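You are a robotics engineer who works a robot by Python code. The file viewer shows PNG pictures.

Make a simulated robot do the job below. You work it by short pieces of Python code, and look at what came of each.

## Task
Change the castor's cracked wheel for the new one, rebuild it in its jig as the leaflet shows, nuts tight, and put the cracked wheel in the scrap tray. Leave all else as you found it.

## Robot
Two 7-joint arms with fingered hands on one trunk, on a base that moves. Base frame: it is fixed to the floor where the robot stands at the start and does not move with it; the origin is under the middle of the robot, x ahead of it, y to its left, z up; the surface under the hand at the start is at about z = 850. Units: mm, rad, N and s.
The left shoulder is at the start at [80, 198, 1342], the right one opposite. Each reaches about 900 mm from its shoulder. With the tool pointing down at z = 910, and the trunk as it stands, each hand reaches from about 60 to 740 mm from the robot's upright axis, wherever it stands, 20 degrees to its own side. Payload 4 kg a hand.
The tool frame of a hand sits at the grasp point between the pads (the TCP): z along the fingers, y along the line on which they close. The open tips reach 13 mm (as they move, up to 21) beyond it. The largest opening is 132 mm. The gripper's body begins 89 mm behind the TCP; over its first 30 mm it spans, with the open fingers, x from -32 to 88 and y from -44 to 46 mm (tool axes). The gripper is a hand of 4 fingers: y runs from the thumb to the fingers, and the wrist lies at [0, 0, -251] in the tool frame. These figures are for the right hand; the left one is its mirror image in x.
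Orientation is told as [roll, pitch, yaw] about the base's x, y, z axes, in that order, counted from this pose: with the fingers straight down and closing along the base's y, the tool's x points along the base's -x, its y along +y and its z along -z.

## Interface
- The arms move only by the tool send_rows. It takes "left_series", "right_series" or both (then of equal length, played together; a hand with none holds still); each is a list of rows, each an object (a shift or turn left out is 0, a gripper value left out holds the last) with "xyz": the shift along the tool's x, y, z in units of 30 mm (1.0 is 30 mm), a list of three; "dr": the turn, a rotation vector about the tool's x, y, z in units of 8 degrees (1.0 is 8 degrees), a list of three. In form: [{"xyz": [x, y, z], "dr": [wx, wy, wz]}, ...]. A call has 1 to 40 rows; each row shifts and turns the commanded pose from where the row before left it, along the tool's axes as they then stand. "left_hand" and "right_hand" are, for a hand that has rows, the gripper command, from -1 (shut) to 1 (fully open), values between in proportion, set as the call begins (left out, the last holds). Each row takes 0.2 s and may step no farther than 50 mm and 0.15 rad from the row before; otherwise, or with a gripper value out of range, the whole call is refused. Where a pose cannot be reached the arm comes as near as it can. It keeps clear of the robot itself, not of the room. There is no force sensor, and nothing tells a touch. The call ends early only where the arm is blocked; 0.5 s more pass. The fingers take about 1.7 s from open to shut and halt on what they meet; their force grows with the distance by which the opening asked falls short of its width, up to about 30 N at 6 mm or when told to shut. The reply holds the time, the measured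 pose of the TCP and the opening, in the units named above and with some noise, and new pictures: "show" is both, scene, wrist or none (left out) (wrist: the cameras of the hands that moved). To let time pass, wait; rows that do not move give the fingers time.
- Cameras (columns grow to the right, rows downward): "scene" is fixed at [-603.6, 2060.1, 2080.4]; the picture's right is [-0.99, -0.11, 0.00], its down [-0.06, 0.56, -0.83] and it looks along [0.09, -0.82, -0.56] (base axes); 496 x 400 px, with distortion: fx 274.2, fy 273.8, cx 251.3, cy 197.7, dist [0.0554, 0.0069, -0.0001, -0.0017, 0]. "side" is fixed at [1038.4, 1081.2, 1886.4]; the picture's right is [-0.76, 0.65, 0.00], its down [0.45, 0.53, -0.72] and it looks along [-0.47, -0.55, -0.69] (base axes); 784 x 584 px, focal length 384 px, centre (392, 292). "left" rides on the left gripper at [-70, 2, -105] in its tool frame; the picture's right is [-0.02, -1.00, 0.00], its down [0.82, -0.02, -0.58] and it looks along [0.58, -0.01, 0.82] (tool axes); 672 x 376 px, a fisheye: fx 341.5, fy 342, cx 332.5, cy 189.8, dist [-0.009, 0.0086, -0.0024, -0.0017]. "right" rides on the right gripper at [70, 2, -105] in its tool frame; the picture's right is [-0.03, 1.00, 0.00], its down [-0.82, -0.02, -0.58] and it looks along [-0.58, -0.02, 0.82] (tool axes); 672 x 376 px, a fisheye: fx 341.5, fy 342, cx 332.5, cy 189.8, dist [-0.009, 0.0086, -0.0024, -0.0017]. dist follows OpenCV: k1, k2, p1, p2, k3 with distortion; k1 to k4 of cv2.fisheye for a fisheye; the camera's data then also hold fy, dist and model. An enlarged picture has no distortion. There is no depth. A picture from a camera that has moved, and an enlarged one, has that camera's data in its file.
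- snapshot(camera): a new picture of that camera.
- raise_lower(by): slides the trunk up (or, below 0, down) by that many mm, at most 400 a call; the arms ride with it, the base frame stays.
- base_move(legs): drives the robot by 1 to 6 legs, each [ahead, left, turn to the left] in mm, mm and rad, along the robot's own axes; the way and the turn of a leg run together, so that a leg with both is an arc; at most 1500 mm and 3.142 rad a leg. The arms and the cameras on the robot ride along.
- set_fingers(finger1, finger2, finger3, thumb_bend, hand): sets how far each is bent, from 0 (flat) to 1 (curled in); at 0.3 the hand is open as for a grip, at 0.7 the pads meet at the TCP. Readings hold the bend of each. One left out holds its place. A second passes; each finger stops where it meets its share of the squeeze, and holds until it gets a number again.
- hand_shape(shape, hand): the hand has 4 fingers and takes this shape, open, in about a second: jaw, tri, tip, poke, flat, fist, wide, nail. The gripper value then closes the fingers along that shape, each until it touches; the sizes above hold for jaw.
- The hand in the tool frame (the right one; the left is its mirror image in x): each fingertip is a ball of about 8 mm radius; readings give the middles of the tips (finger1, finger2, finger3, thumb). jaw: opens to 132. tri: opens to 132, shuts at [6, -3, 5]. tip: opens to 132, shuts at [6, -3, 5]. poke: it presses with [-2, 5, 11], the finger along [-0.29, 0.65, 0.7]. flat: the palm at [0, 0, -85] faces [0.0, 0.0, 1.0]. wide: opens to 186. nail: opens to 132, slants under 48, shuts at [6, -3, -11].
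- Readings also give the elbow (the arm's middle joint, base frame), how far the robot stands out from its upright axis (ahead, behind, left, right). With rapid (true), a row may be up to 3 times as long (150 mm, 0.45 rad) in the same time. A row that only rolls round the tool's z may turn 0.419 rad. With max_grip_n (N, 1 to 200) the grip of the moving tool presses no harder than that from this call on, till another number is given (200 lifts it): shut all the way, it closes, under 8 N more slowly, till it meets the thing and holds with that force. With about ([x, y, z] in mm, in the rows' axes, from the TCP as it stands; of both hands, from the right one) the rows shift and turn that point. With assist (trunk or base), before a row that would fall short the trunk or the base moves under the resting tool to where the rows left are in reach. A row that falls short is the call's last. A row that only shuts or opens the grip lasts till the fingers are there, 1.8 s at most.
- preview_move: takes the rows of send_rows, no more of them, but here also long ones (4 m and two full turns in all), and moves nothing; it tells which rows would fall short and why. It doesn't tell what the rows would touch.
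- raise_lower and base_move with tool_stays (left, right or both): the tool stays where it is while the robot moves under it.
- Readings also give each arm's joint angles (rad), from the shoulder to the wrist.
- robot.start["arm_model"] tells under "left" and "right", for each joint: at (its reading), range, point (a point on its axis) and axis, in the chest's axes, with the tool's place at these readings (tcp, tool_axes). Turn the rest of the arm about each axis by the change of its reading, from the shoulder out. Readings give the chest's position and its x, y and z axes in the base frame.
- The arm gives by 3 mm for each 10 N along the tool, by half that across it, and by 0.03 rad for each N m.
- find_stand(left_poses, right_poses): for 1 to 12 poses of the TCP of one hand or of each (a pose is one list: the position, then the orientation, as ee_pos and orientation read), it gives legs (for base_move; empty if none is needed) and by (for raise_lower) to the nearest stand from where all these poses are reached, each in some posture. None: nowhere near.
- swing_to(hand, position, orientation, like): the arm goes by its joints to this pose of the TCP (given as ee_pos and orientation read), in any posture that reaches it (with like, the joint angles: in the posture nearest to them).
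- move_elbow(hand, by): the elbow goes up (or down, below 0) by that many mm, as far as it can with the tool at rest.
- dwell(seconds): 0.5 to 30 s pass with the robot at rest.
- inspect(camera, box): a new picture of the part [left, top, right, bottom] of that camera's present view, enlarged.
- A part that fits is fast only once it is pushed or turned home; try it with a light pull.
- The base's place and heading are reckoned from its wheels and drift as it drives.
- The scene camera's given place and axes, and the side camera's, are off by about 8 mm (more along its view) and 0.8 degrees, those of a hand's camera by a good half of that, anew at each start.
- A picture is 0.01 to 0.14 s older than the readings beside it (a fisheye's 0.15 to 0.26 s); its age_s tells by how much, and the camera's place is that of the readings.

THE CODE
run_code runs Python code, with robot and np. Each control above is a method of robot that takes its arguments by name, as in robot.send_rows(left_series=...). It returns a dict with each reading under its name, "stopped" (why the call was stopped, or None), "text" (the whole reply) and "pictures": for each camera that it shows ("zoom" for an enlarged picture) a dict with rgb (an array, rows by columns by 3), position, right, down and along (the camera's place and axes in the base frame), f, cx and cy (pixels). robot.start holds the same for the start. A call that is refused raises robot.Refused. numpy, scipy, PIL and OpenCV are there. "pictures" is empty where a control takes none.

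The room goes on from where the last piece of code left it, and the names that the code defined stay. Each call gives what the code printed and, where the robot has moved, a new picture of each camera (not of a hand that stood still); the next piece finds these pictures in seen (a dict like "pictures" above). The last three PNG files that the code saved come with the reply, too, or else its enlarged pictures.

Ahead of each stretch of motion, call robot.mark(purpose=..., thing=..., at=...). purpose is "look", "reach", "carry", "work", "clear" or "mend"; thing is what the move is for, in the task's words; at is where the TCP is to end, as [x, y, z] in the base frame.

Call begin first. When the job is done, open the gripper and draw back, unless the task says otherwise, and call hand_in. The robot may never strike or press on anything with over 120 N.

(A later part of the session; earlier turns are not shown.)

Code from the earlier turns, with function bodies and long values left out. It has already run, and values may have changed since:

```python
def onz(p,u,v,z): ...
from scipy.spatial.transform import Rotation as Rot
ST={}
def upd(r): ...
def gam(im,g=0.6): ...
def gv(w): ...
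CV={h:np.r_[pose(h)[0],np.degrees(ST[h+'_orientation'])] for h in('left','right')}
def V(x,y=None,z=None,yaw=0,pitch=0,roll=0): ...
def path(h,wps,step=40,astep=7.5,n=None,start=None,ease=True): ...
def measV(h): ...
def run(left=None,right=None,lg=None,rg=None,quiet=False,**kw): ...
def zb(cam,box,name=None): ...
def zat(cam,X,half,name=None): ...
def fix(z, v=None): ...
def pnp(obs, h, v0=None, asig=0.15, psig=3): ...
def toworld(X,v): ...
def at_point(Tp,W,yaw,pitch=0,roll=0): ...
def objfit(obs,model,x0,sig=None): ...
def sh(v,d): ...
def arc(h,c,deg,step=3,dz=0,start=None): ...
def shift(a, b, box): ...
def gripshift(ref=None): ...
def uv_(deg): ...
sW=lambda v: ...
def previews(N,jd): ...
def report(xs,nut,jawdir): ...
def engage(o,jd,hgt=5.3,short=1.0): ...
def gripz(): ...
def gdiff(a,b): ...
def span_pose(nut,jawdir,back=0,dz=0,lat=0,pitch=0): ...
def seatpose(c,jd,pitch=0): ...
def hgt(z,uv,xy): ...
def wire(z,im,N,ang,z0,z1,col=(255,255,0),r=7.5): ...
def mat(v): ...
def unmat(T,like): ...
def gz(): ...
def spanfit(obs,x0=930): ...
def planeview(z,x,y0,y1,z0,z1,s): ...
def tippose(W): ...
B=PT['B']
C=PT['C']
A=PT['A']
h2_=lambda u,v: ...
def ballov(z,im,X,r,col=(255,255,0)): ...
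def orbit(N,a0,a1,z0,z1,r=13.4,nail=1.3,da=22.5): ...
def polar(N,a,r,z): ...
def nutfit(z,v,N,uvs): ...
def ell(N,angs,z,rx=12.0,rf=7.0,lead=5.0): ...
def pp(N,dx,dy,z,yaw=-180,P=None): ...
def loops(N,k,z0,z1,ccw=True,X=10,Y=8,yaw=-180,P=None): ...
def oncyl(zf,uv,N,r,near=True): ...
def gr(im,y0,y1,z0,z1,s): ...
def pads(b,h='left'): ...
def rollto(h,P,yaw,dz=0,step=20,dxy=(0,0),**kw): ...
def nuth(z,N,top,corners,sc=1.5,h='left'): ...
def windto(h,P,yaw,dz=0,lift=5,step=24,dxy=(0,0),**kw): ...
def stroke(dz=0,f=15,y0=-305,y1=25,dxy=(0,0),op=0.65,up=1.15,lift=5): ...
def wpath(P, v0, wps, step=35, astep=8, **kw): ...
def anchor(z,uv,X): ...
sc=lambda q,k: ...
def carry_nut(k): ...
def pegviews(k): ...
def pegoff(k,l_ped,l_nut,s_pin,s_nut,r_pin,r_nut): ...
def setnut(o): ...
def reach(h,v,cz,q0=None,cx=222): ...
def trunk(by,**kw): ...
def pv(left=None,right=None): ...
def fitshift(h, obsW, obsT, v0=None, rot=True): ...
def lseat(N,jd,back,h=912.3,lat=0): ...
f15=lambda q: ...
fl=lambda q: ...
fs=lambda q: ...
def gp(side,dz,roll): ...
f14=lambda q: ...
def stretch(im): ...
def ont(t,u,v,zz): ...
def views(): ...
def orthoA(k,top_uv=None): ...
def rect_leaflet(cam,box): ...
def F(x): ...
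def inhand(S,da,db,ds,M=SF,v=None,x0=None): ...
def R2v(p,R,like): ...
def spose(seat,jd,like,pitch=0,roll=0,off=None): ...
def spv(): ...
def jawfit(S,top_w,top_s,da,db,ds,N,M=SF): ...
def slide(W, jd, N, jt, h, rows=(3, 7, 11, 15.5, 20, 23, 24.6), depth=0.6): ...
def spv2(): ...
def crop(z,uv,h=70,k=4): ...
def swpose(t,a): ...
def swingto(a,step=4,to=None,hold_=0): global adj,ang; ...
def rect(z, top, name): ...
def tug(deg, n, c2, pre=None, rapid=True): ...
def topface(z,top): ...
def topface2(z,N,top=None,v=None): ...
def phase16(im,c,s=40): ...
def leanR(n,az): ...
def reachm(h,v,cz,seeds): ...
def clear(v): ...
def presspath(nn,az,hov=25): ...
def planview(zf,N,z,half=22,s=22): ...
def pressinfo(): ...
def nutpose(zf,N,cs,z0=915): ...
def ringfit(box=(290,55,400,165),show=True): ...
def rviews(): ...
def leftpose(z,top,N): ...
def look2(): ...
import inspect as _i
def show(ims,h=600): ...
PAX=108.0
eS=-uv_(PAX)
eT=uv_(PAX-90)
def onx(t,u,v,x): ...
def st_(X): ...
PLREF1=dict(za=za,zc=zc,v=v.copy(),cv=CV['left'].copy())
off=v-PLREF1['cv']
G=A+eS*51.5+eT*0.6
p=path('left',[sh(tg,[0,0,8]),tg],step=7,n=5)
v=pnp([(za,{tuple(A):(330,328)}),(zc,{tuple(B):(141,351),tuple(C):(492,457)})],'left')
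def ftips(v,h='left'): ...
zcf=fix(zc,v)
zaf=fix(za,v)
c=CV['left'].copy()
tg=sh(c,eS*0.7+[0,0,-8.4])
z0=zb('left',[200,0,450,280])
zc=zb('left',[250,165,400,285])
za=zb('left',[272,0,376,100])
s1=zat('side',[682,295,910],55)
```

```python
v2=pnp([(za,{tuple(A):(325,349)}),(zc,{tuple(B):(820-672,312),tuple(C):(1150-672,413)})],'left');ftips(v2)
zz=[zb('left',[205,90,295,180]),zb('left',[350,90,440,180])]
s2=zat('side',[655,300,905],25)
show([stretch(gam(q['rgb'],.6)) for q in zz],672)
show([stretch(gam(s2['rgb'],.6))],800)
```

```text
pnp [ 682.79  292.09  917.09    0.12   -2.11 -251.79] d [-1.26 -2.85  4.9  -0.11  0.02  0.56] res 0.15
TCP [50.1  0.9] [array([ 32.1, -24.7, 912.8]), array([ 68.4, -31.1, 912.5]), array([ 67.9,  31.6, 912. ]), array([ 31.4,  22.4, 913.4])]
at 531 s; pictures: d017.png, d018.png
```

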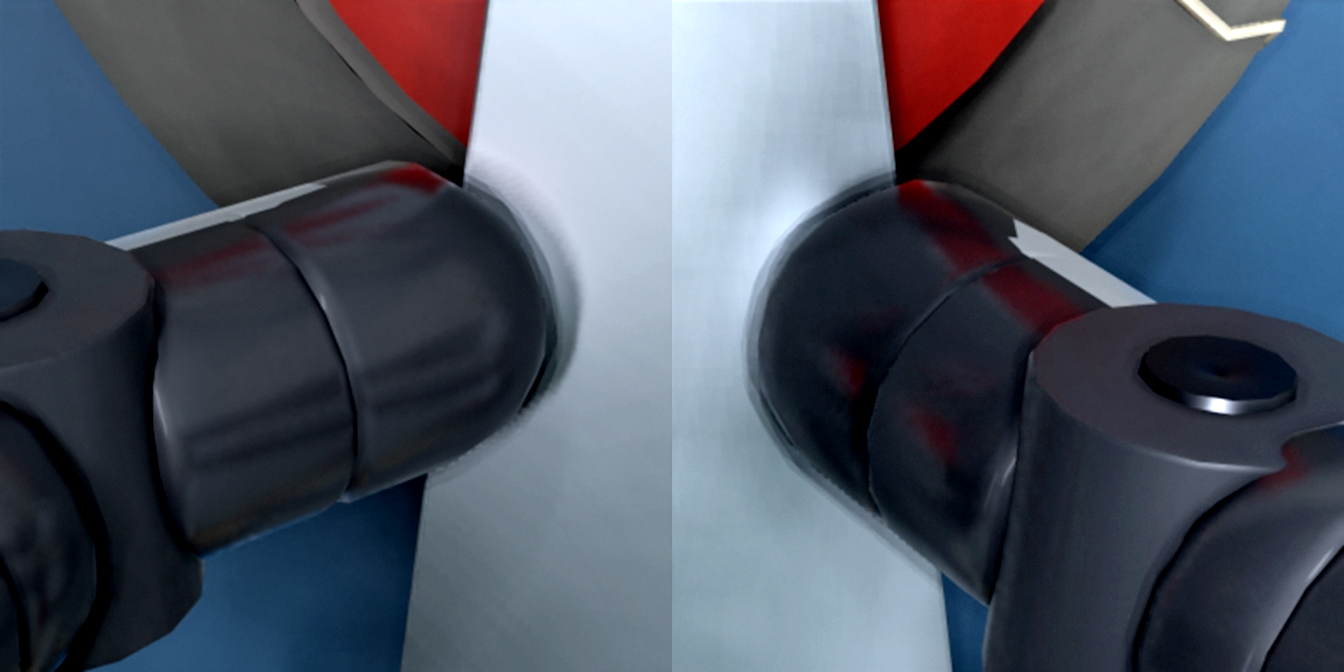

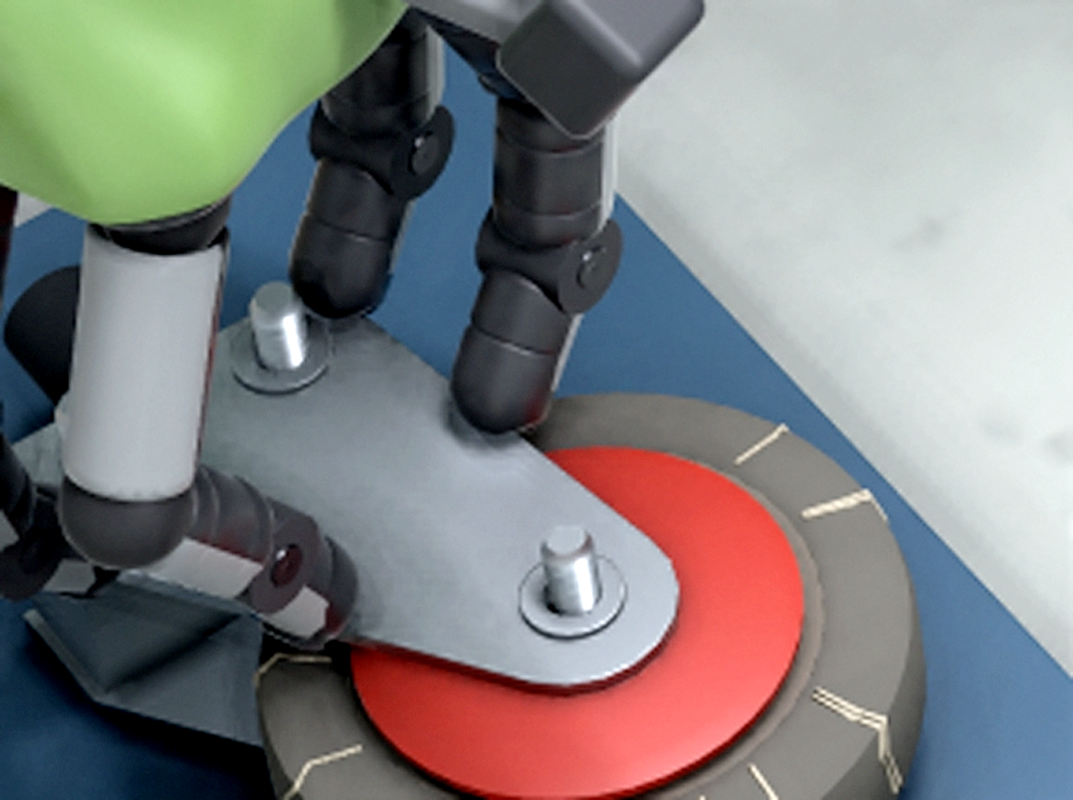

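```python
def fing(h='left',**kw):
    r=upd(robot.set_fingers(hand=h,**kw));print(' ',ST['time_s'],h,ST[h+'_fingertips'],'err',(measV(h)-CV[h]).round(1))
off=np.array([-1.2,-3.7,0.9,-0.15,-0.05,0.42])
G=A+eS*32+eT*0.6
tg=V(G[0],G[1],909.0,PAX-360,0)-off
robot.mark(purpose='mend',thing='upper plate',at=list(tg[:3]))
fing(finger1=0.36,thumb_bend=0.36,finger2=0.49,finger3=0.49)
c=CV['left'].copy();p=path('left',[sh(tg,[0,0,2.5])*.7+c*.3,tg],step=8,n=4);run(left=p+[tg]*2,max_grip_n=12)
za=zb('left',[270,55,380,165]);zc=zb('left',[250,205,400,325]);s1=zat('side',[682,295,910],55)
show([gam(za['rgb'],.7),gam(zc['rgb'],.7)],672);show([gam(s1['rgb'],.7)],700)
```

```text
532.0 left [[-17.4, 63.6, 5.8], [18.0, 43.3, 6.0], [17.8, -43.0, 6.8], [-17.9, -66.7, 4.9]] err [-0.9 -2.4  2.5  0.   0.   0.5]
533.4 l cmd [ 678.1  312.9  908.1    0.2    0.  -252.4] err [-1.04 -3.32  1.8   0.02 -0.05  0.59] camerr [ 0.19 -3.04 -0.25  0.1  -0.17  0.59] w 116.3 q [0.291, -0.323, 1.169, 1.126, 1.065, -2.601, -2.051] chestz 1318.1
at 533 s; pictures: scene, left, side, d019.png, d020.png
```

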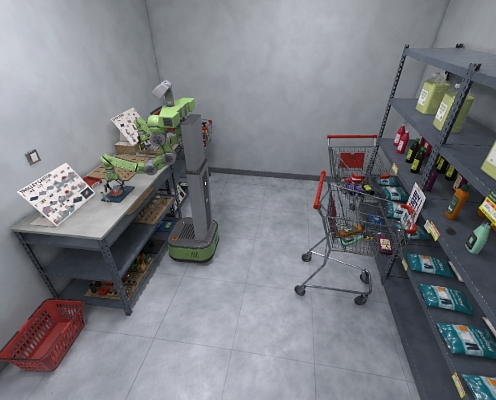

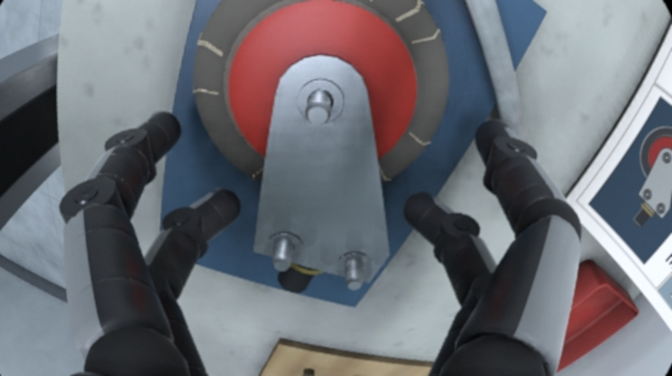

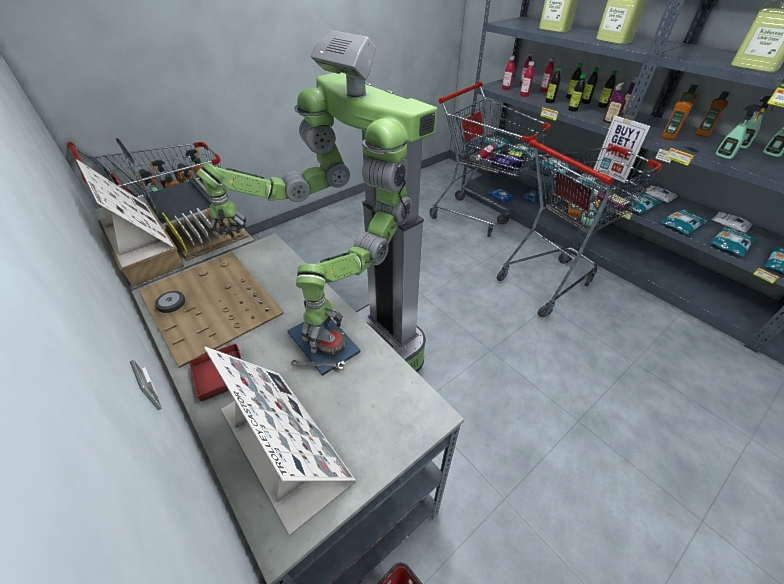

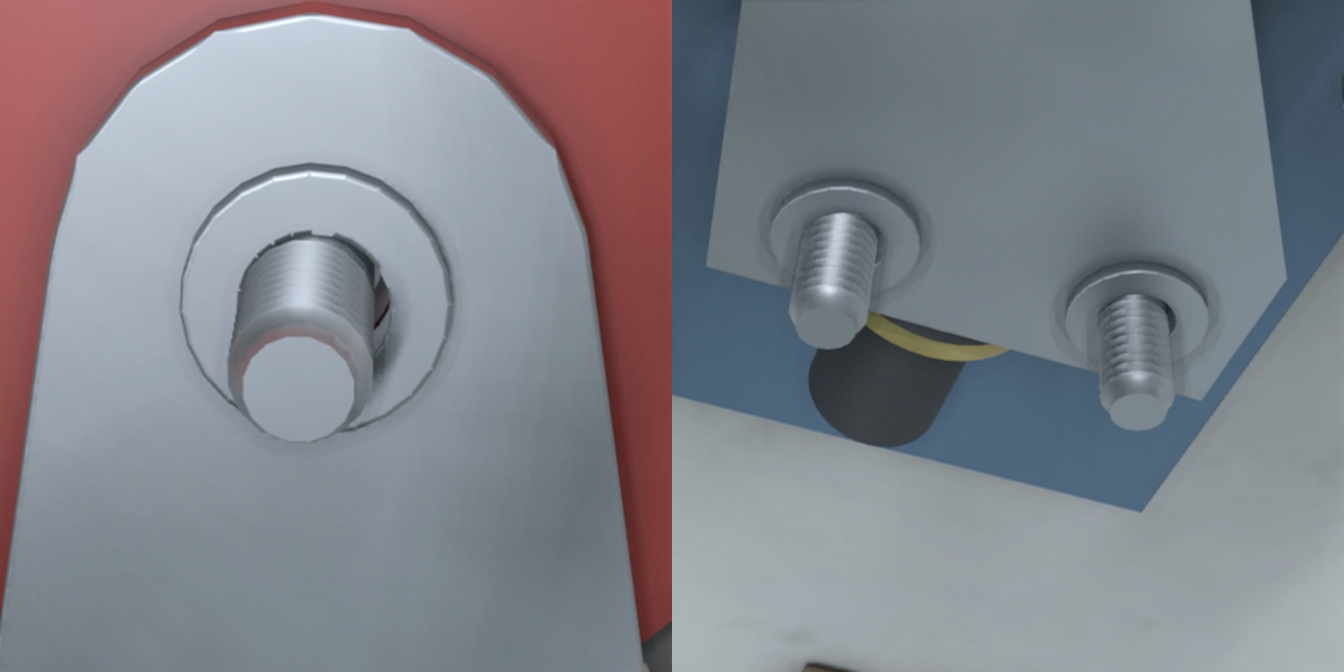

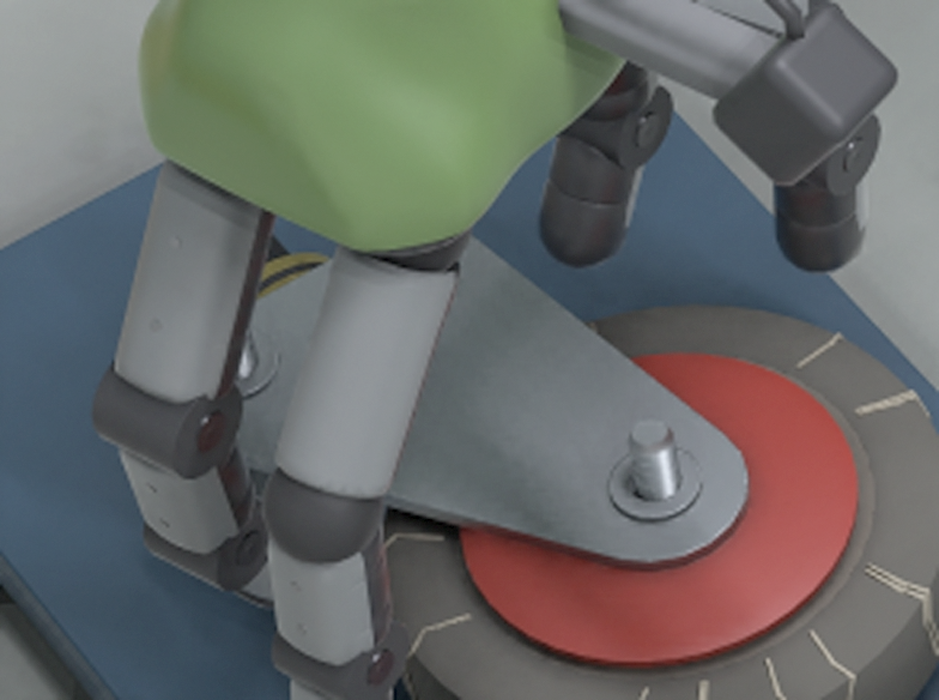

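```python
v=pnp([(za,{tuple(A):(298,389)}),(zc,{tuple(B):(824-672,330),tuple(C):(1138-672,412)})],'left');ftips(v)
PLREF2=dict(za=za,zc=zc,v=v.copy(),cv=CV['left'].copy())
poly=[(74,-30.7),(94.1,25.5),(73.3,32.8)]+[(15.6*np.cos(a),15.6*np.sin(a)) for a in np.radians(np.linspace(103,257,9))]
P_=np.array(poly);x,y=P_.T;x1,y1=np.roll(x,-1),np.roll(y,-1);cr=x*y1-x1*y;Ar=cr.sum()/2;cm=np.array([((x+x1)*cr).sum(),((y+y1)*cr).sum()])/6/Ar
H=np.array([(0,0),st_(B),st_(C)]);ah=np.pi*4.5**2;aw=np.pi*(8**2-4.3**2)*1.6/3
print(Ar,cm,(cm*Ar+(aw-ah)*H.sum(0))/(Ar+3*(aw-ah)))
```

```text
pnp [ 677.15  310.2   908.81    0.16   -0.04 -251.93] d [-0.98 -2.72  0.71  0.01 -0.09  0.49] res 0.105
TCP [31.1  1.1] [array([ 13.8, -62.5, 903.2]), array([ 49.2, -42.2, 902.9]), array([ 48.9,  44.1, 901.9]), array([ 13.1,  67.8, 903.7])]
4548.445061175473 [42.68  1.78] [42.74  1.77]
at 533 s; pictures: none, as the robot has not moved
```

```python
c=sh(CV['left'],eS*-1.0+eT*-.4)
robot.mark(purpose='reach',thing='upper plate',at=list(c[:3]))
run(left=[c],max_grip_n=14,quiet=True)
fing(finger2=0.64,finger3=0.64)
z0=zb('left',[200,30,450,310])
robot.mark(purpose='carry',thing='upper plate',at=list(sh(c,[0,0,6])[:3]))
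run(left=[sh(c,[0,0,1.5]),sh(c,[0,0,4]),sh(c,[0,0,6]),sh(c,[0,0,6]),sh(c,[0,0,6])]);print(ST['left_fingertips'])
z1=zb('left',[200,30,450,310]);s1=zat('side',[682,295,910],55)
show([gam(z0['rgb'],.7),gam(z1['rgb'],.7)],700);show([gam(s1['rgb'],.7)],700)
```

```text
535.1 left [[-17.4, 63.6, 5.8], [18.0, 33.1, 7.2], [18.2, -32.0, 7.5], [-17.9, -68.2, 5.3]] err [-1.6 -2.9  1.4  0.  -0.   0.6]
536.2 l cmd [ 677.4  313.7  914.1    0.2    0.  -252.4] err [-1.35 -3.25  1.4   0.08 -0.05  0.59] camerr [-0.49 -0.85 -0.06  0.09 -0.17  0.61] w 117.7 q [0.295, -0.333, 1.199, 1.115, 1.082, -2.621, -2.035] chestz 1318.1
[[-17.4, 63.6, 5.8], [18.0, 33.1, 7.2], [18.2, -32.0, 7.5], [-17.9, -68.2, 5.3]]
at 536 s; pictures: scene, left, side, d021.png, d022.png
```

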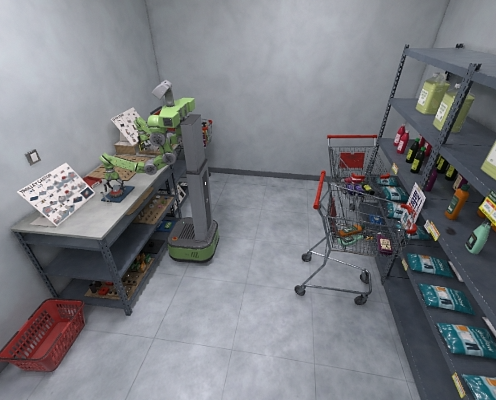

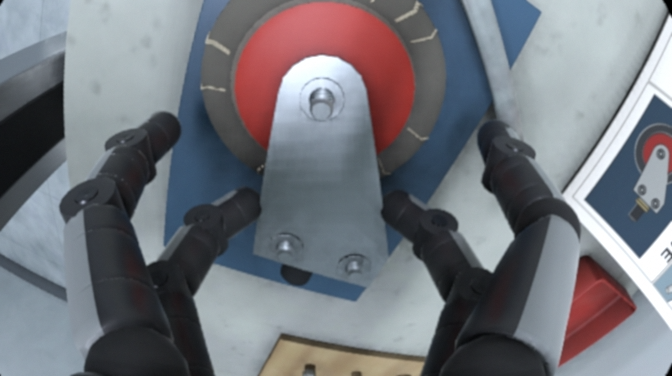

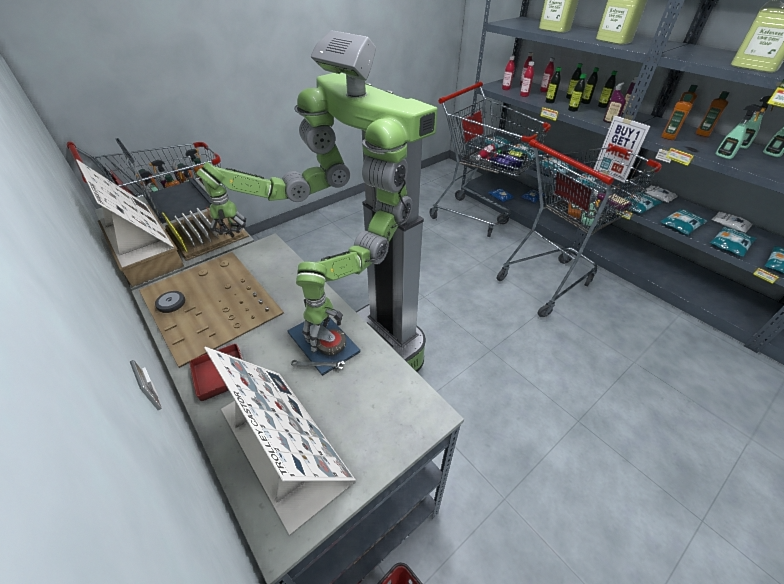

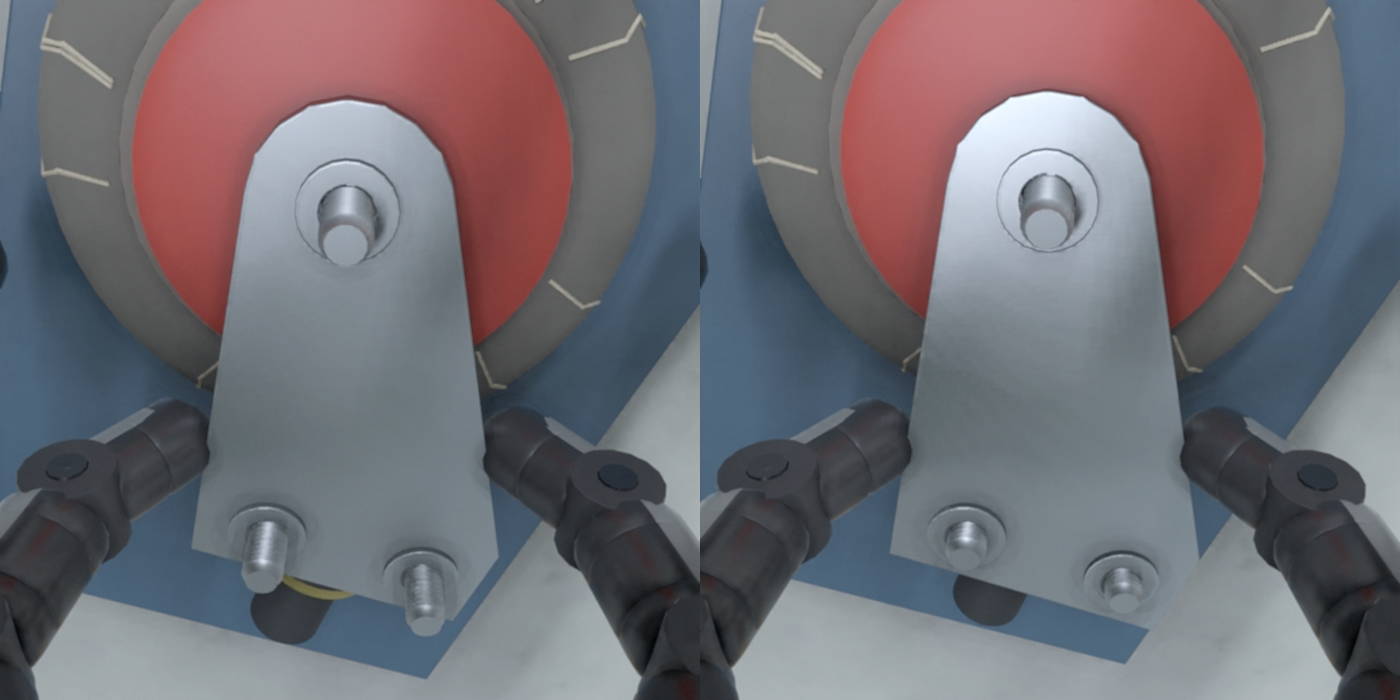

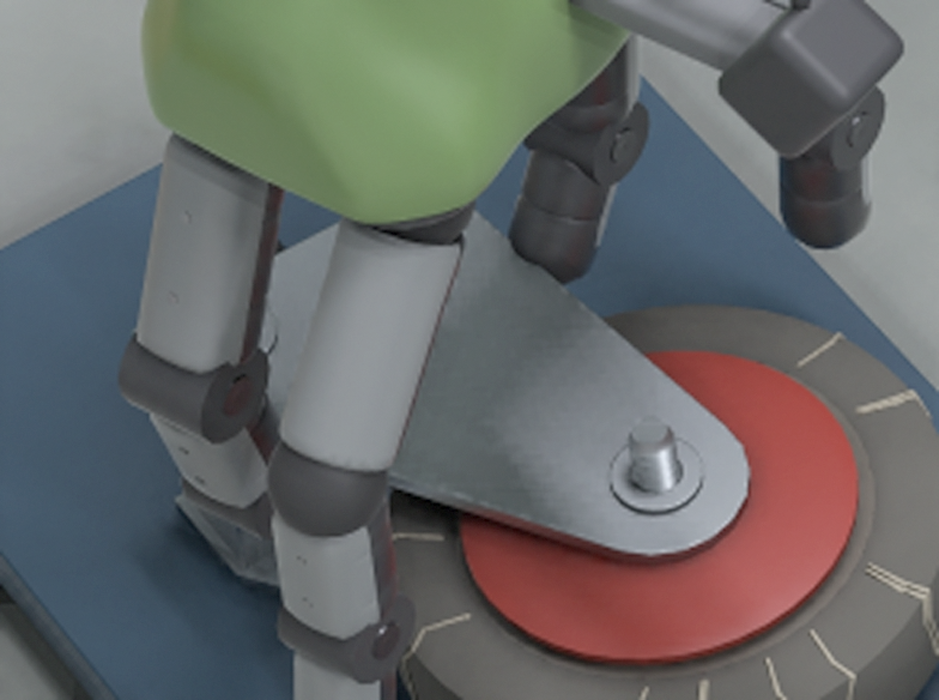

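```python
za=zb('left',[270,45,380,155]);zc=zb('left',[250,195,400,315]);s1=zat('side',[682,295,910],55)
show([gam(za['rgb'],.7),gam(zc['rgb'],.7)],672);show([gam(s1['rgb'],.7)],700)
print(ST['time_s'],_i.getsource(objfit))
```

```text
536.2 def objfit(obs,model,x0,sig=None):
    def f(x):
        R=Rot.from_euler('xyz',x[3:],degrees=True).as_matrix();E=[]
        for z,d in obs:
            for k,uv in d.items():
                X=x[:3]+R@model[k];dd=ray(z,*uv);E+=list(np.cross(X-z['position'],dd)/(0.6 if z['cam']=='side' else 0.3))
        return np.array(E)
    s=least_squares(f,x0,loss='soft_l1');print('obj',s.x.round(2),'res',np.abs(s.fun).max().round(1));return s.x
at 536 s; pictures: d023.png, d024.png
```

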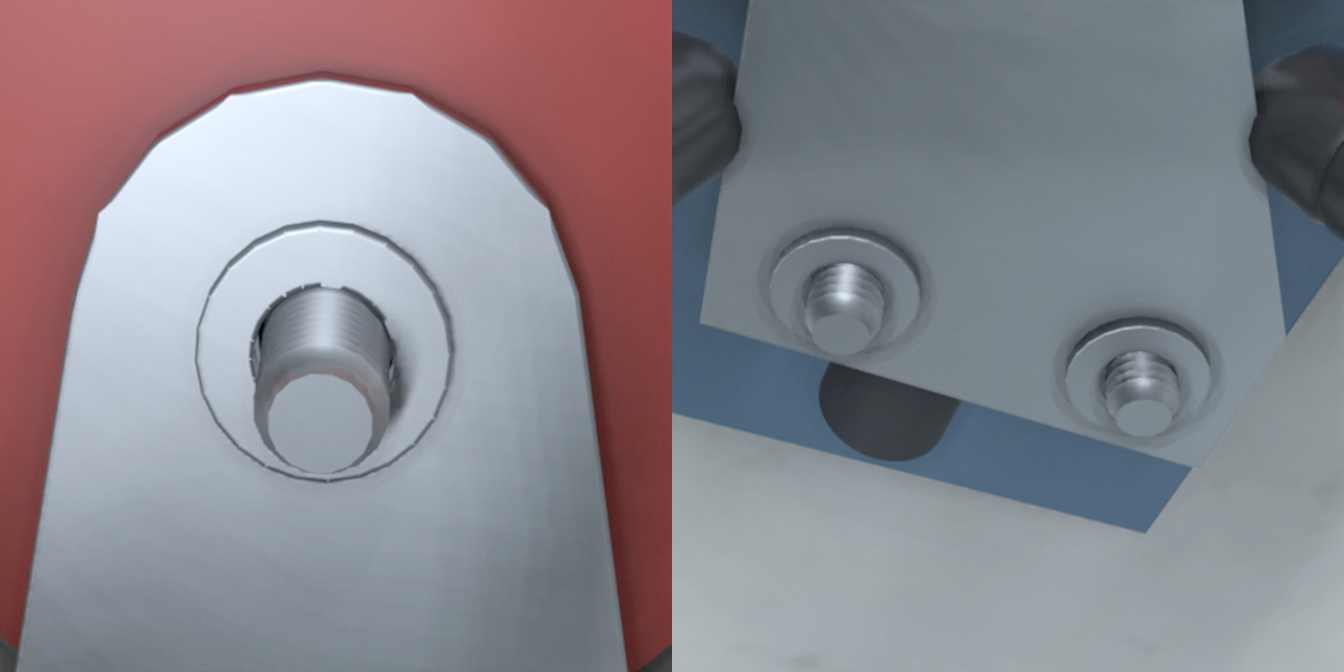

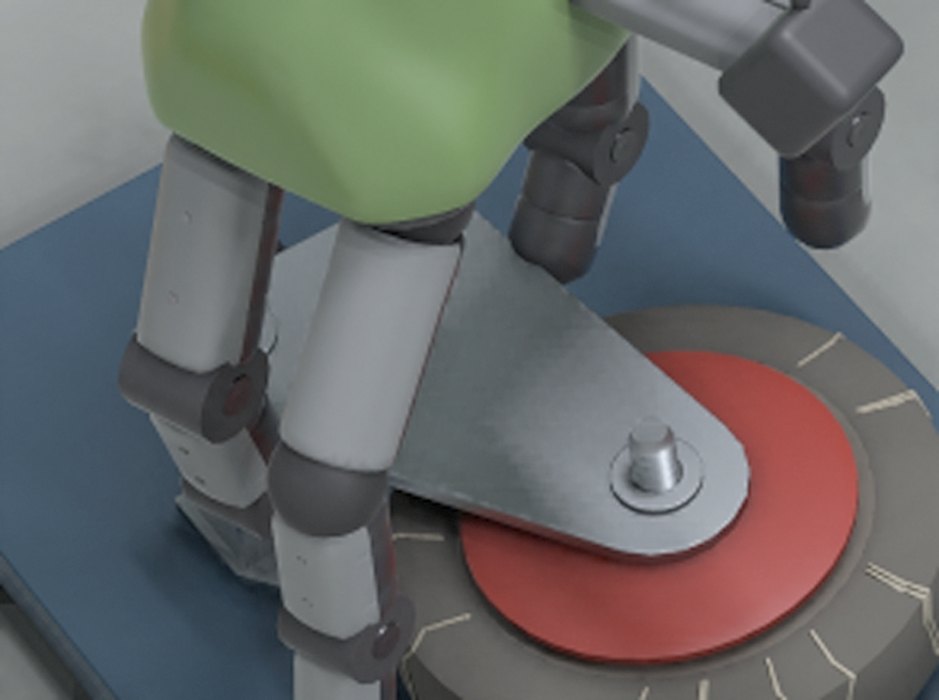

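```python
c=CV['left'].copy()
off=np.array([-1.0,-2.9,0.7,0.0,-0.08,0.5])
PR=np.array([18.1,0,5.6])
G=A+eS*62.5+eT*0.9
tg=at_point(PR,[G[0],G[1],904.8],PAX-360,5.5)-off
robot.mark(purpose='mend',thing='upper plate',at=list(tg[:3]))
run(left=[sh(c,[0,0,-3]),sh(c,[0,0,-5.5])],quiet=True)
fing(finger1=0.40,thumb_bend=0.40,finger2=0.49,finger3=0.49)
p=path('left',[tg],step=8,astep=3);run(left=p+[tg]*2,max_grip_n=14)
za=zb('left',[270,40,380,150]);zc=zb('left',[250,195,400,315])
show([gam(za['rgb'],.7),gam(zc['rgb'],.7)],672)
```

```text
537.8 left [[-18.0, 58.5, 5.0], [18.1, 42.8, 5.4], [19.0, -42.1, 5.9], [-18.0, -58.6, 5.2]] err [-2.  -3.2  0.6  0.1 -0.   0.6]
538.9 l cmd [ 681.9  300.8  907.9    0.     5.6 -252.5] err [-1.61 -3.45  0.56  0.11 -0.37  0.56] camerr [-0.62 -2.95  0.11 -0.01 -0.54  0.64] w 101.7 q [0.318, -0.337, 1.183, 1.117, 1.138, -2.569, -2.063] chestz 1318.1
at 539 s; pictures: scene, left, side, d025.png
```

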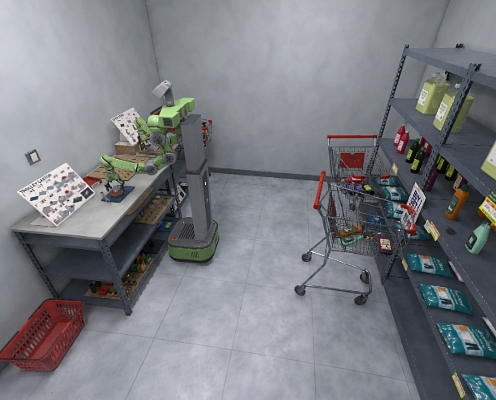

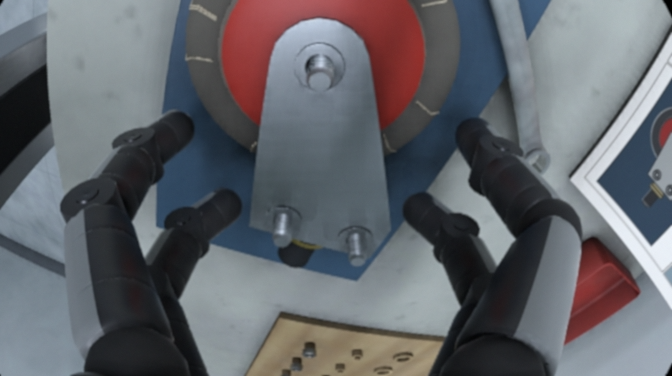

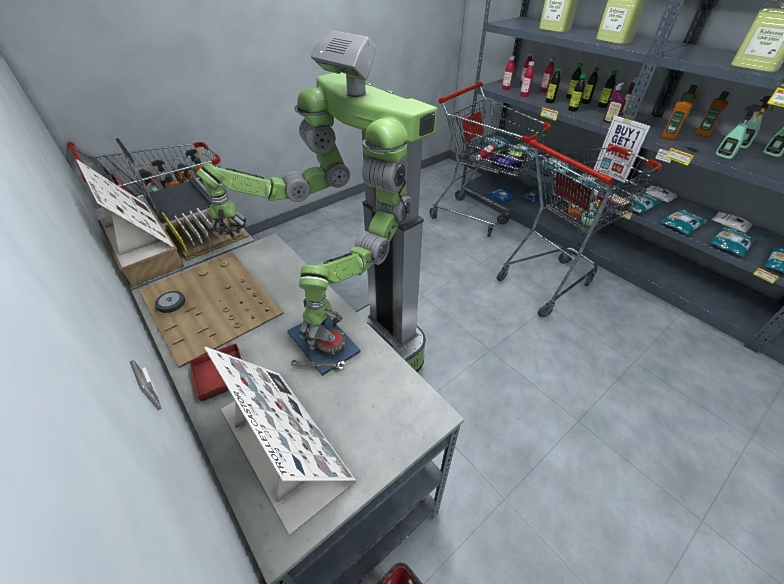

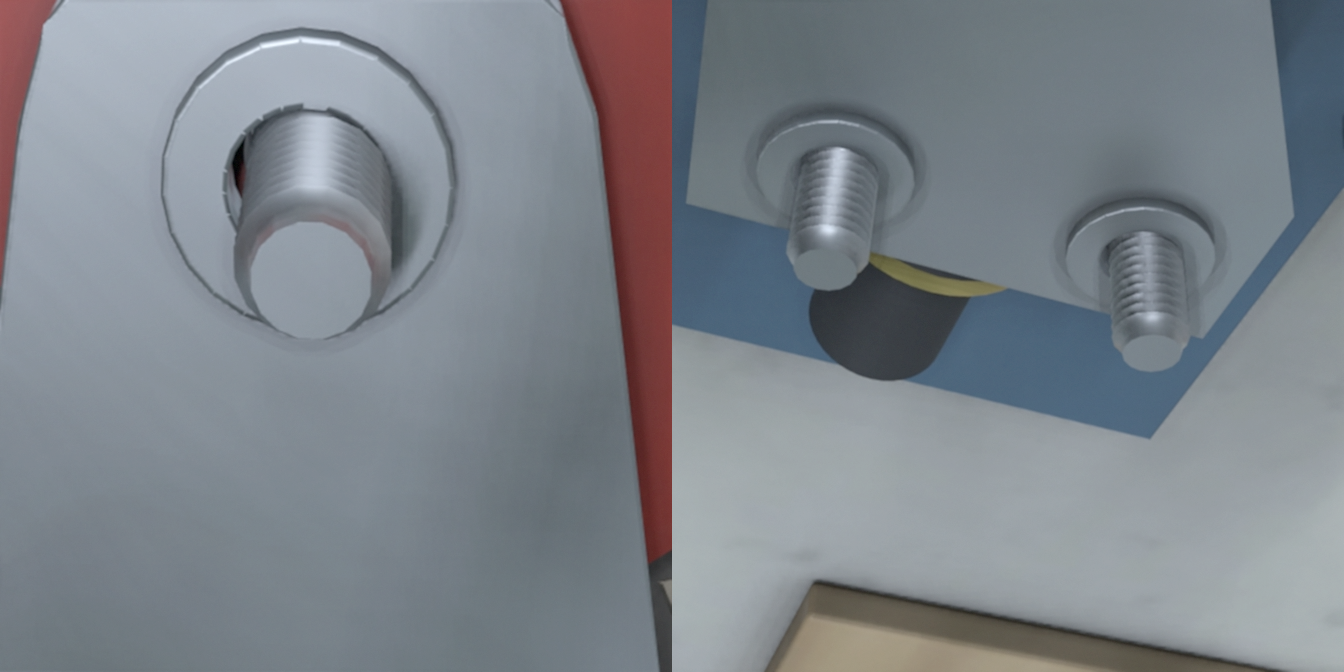

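```python
v=pnp([(za,{tuple(A):(311,279)}),(zc,{tuple(B):(826-672,268),tuple(C):(1151-672,353)})],'left');ftips(v)
zb_=np.mean([toworld(t,v)[2] for t in ST['left_fingertips'][1:3]])
c=sh(CV['left'],[0,0,905.2-zb_]);print(905.2-zb_)
robot.mark(purpose='reach',thing='upper plate',at=list(c[:3]))
if abs(905.2-zb_)>0.5: run(left=[c],quiet=True)
c=CV['left'].copy()
fing(finger2=0.62,finger3=0.62)
z0=zb('left',[200,10,450,290])
robot.mark(purpose='carry',thing='upper plate',at=list(sh(c,[0,0,10.5])[:3]))
run(left=[sh(c,[0,0,1.5]),sh(c,[0,0,5]),sh(c,[0,0,8.5]),sh(c,[0,0,10.5]),sh(c,[0,0,10.5])]);print(ST['left_fingertips'])
z1=zb('left',[200,10,450,290]);s1=zat('side',[682,295,910],55)
show([gam(z0['rgb'],.7),gam(z1['rgb'],.7)],700);show([gam(s1['rgb'],.7)],700)
```

```text
pnp [ 680.59  297.53  909.06    0.06    5.11 -251.93] d [-1.33 -3.32  1.12  0.06 -0.47  0.57] res 0.09
TCP [44.2  0.5] [array([ 26.8, -58.1, 902.5]), array([ 62.8, -42.3, 905.3]), array([ 63.6,  42.6, 904.8]), array([ 26.7,  59. , 902.2])]
0.11567332367599192
  539.8 left [[-18.0, 58.5, 5.0], [17.4, 36.7, 5.7], [18.4, -36.6, 6.0], [-18.0, -58.6, 5.2]] err [-1.6 -3.1  0.9  0.1 -0.4  0.6]
540.9 l cmd [ 681.9  300.8  918.4    0.     5.6 -252.5] err [-2.21 -3.95  0.16  0.11 -0.37  0.56] camerr [-0.96 -2.9  -1.48  0.09 -0.54  0.67] w 101.7 q [0.318, -0.351, 1.23, 1.1, 1.166, -2.604, -2.035] chestz 1318.1
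[[-18.0, 58.5, 5.0], [17.4, 36.7, 5.7], [18.4, -36.6, 6.0], [-18.0, -58.6, 5.2]]
at 541 s; pictures: scene, left, side, d026.png, d027.png
```

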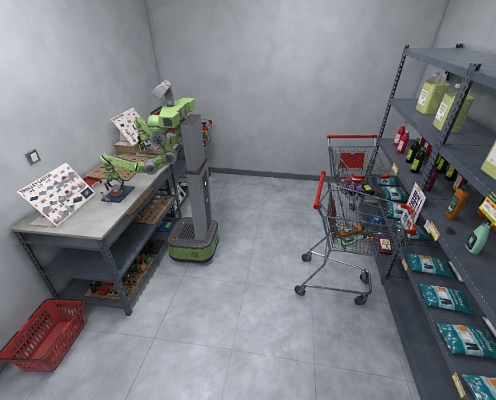

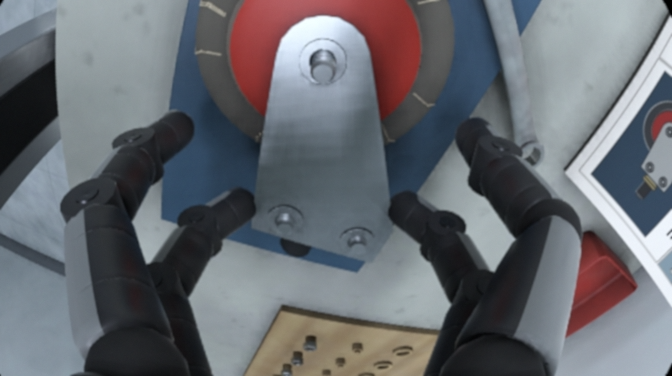

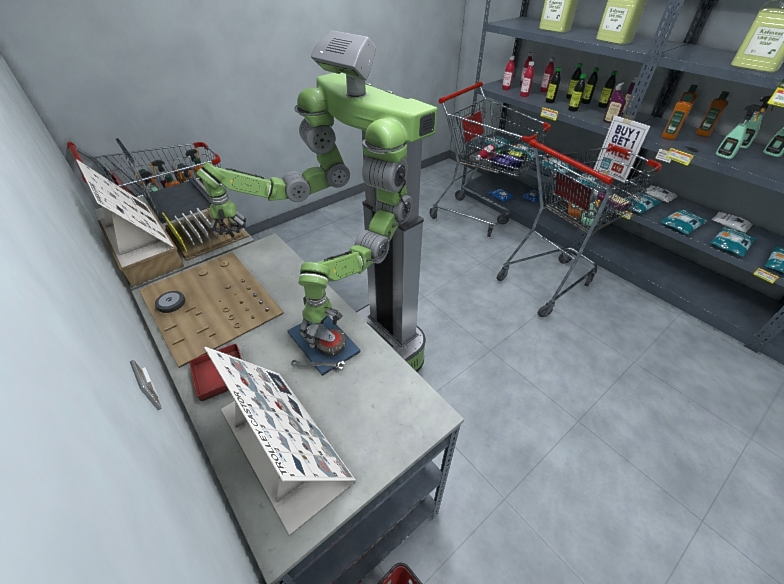

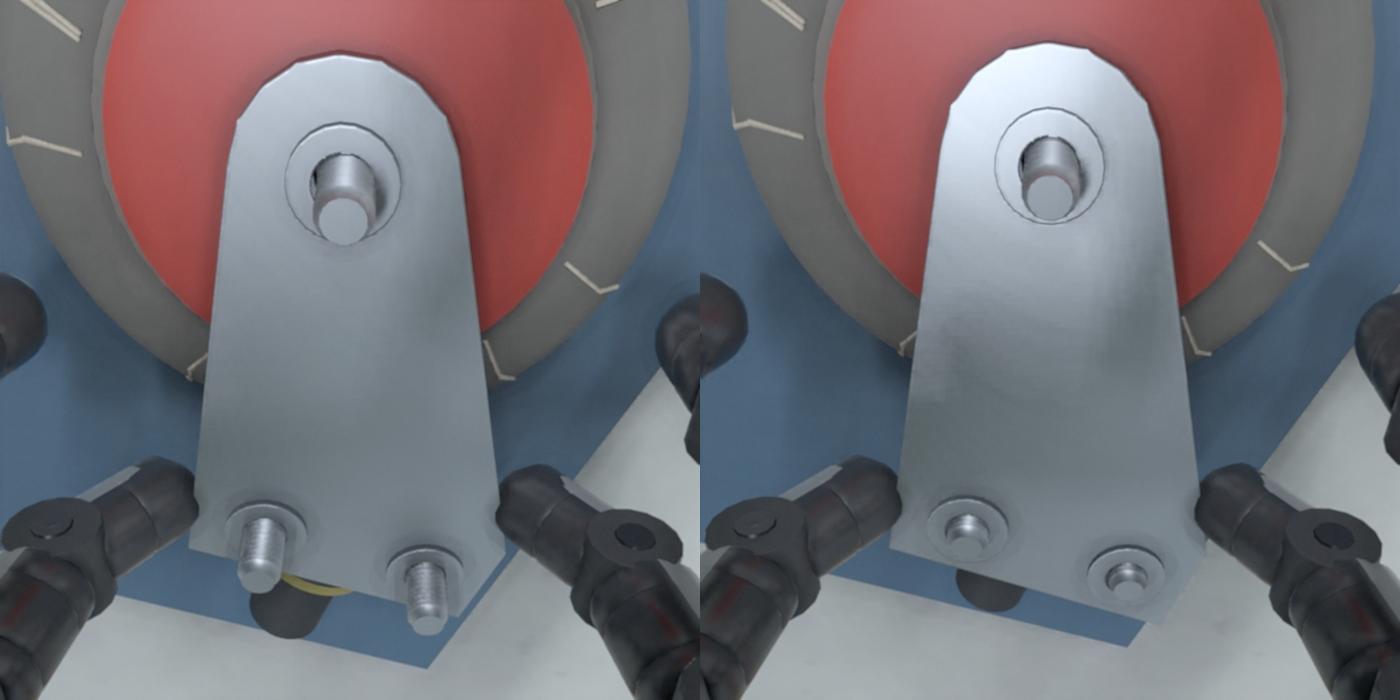

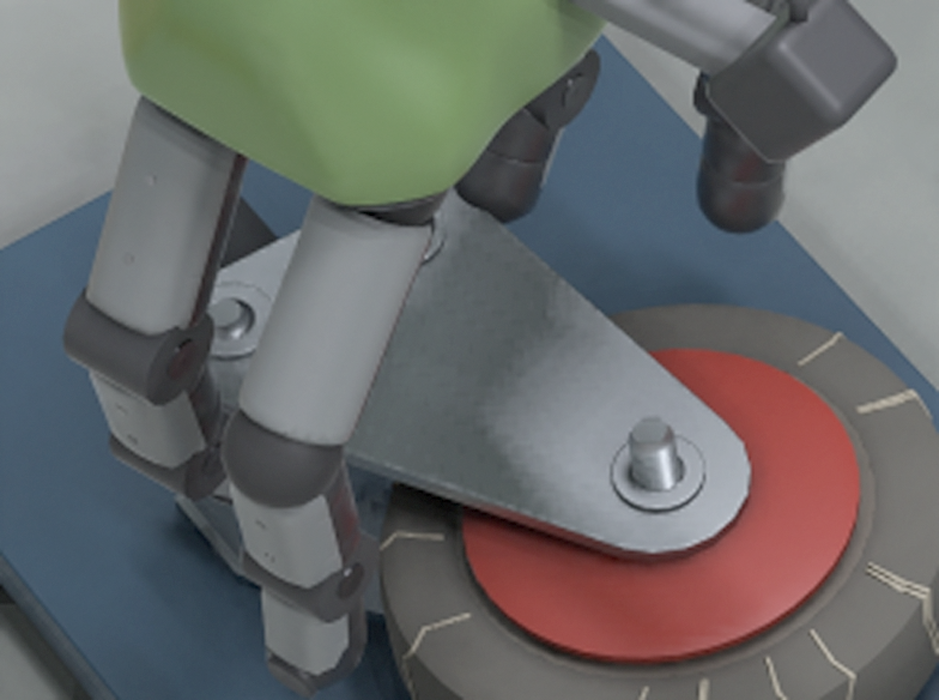

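```python
zaf,zcf=fix(PLREF2['za'],PLREF2['v']),fix(PLREF2['zc'],PLREF2['v'])
def st3(X): d=X-A;return np.array([d@eS,d@eT,X[2]-906.4])
PM={k:st3(onz(zz,*q,906.4)) for k,zz,q in [('t0',zaf,(310,15)),('tl',zaf,(214,32)),('tr',zaf,(410,30)),('l2',zaf,(77,158)),('r2',zaf,(556,150)),('p1',zcf,(34,267)),('p2',zcf,(528,401)),('p3',zcf,(615,279))]}
print({k:x.round(1) for k,x in PM.items()}, np.cross(eS,eT))
BA=[265,5,385,125];BC=[240,165,410,285]
za=zb('left',BA);zc=zb('left',BC)
show([gam(za['rgb'],.7),gam(zc['rgb'],.7)],672)
```

```text
{'t0': array([-15.6,  -0. ,   0. ]), 'tl': array([-14.6,  -5.2,   0. ]), 'tr': array([-15. ,   5.4,   0. ]), 'l2': array([ -7.6, -13.1,   0. ]), 'r2': array([-8.9, 13.8,  0. ]), 'p1': array([ 74. , -30.4,   0. ]), 'p2': array([94.4, 25.6,  0. ]), 'p3': array([73.6, 33.2,  0. ])} [ 0. -0.  1.]
at 541 s; pictures: d028.png
```

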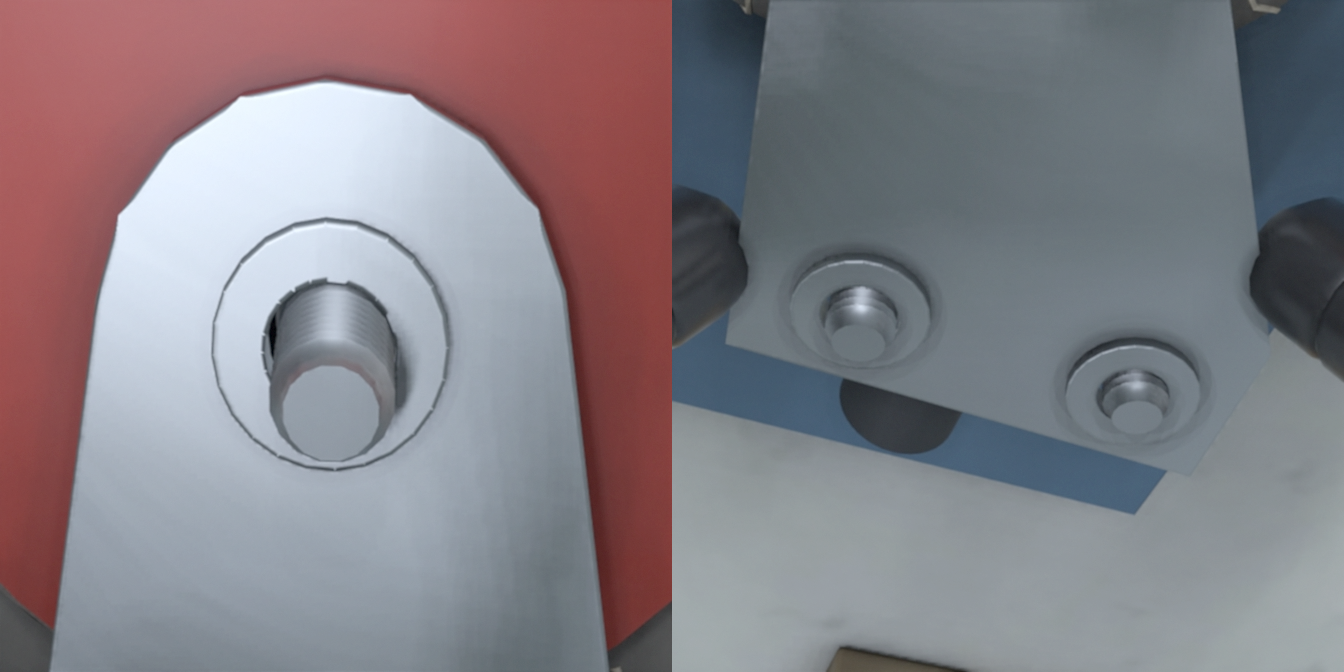

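```python
v=pnp([(za,{tuple(A):(331,412)}),(zc,{tuple(B):(859-672,343),tuple(C):(1137-672,417)})],'left');ftips(v)
def platefit(v,oa,oc):
    x=objfit([(fix(za,v),oa),(fix(zc,v),oc)],PM,np.r_[A[:2],910,0,0,PAX-180]);R=Rot.from_euler('xyz',x[3:],degrees=True).as_matrix()
    print(' tips in plate frame',[(R.T@(toworld(t,v)-x[:3])).round(1) for t in ST['left_fingertips']]);return x,R
x,Rp=platefit(v,{'t0':(327,81),'tl':(240,98),'tr':(412,95),'l2':(119,216),'r2':(539,209)},{'p1':(725-672,343),'p2':(1192-672,477),'p3':(1269-672,340)})
print((x[:3]+Rp@PM['t0']).round(1),(x[:3]+Rp@PM['p2']).round(1))
```

```text
pnp [ 679.84  297.95  917.38    0.08    5.12 -251.95] d [-2.08 -2.9  -1.06  0.08 -0.46  0.55] res 0.09
TCP [43.6 -0.1] [array([ 26.2, -58.6, 910.9]), array([ 61.5, -36.8, 913.3]), array([ 62.5,  36.5, 913. ]), array([ 26.1,  58.5, 910.5])]
obj [665.63 338.89 907.25  -1.08  -6.   -72.1 ] res 3.0
 tips in plate frame [array([ 26.2, -57.6,  -0.2]), array([ 61.6, -35.7,  -1.1]), array([62.4, 37.6, -0.1]), array([25.9, 59.5,  1.7])]
[660.8 353.7 905.6] [718.9 257.4 916.6]
at 541 s; pictures: none, as the robot has not moved
```

```python
c=CV['left'].copy();W=toworld(PR,c)
tg=at_point(PR,W+[0,0,3.2],c[5],c[4]+3.8,c[3])
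robot.mark(purpose='reach',thing='upper plate',at=list(tg[:3]))
run(left=[(c+tg)/2,tg],quiet=True)
fing(finger1=0.63,thumb_bend=0.63)
za=zb('left',BA);zc=zb('left',BC);z1=zb('left',[200,10,450,290]);s1=zat('side',[682,295,910],55)
show([gam(za['rgb'],.7),gam(zc['rgb'],.7)],672);show([gam(z1['rgb'],.7),gam(s1['rgb'],.7)],700)
```

```text
543.0 left [[-18.3, 32.6, 6.1], [18.3, 37.7, 6.3], [18.0, -34.0, 5.6], [-18.5, -23.5, 5.3]] err [ 0.2 -2.6  1.4 -0.1  0.1  0.5]
at 543 s; pictures: scene, left, side, d029.png, d030.png
```

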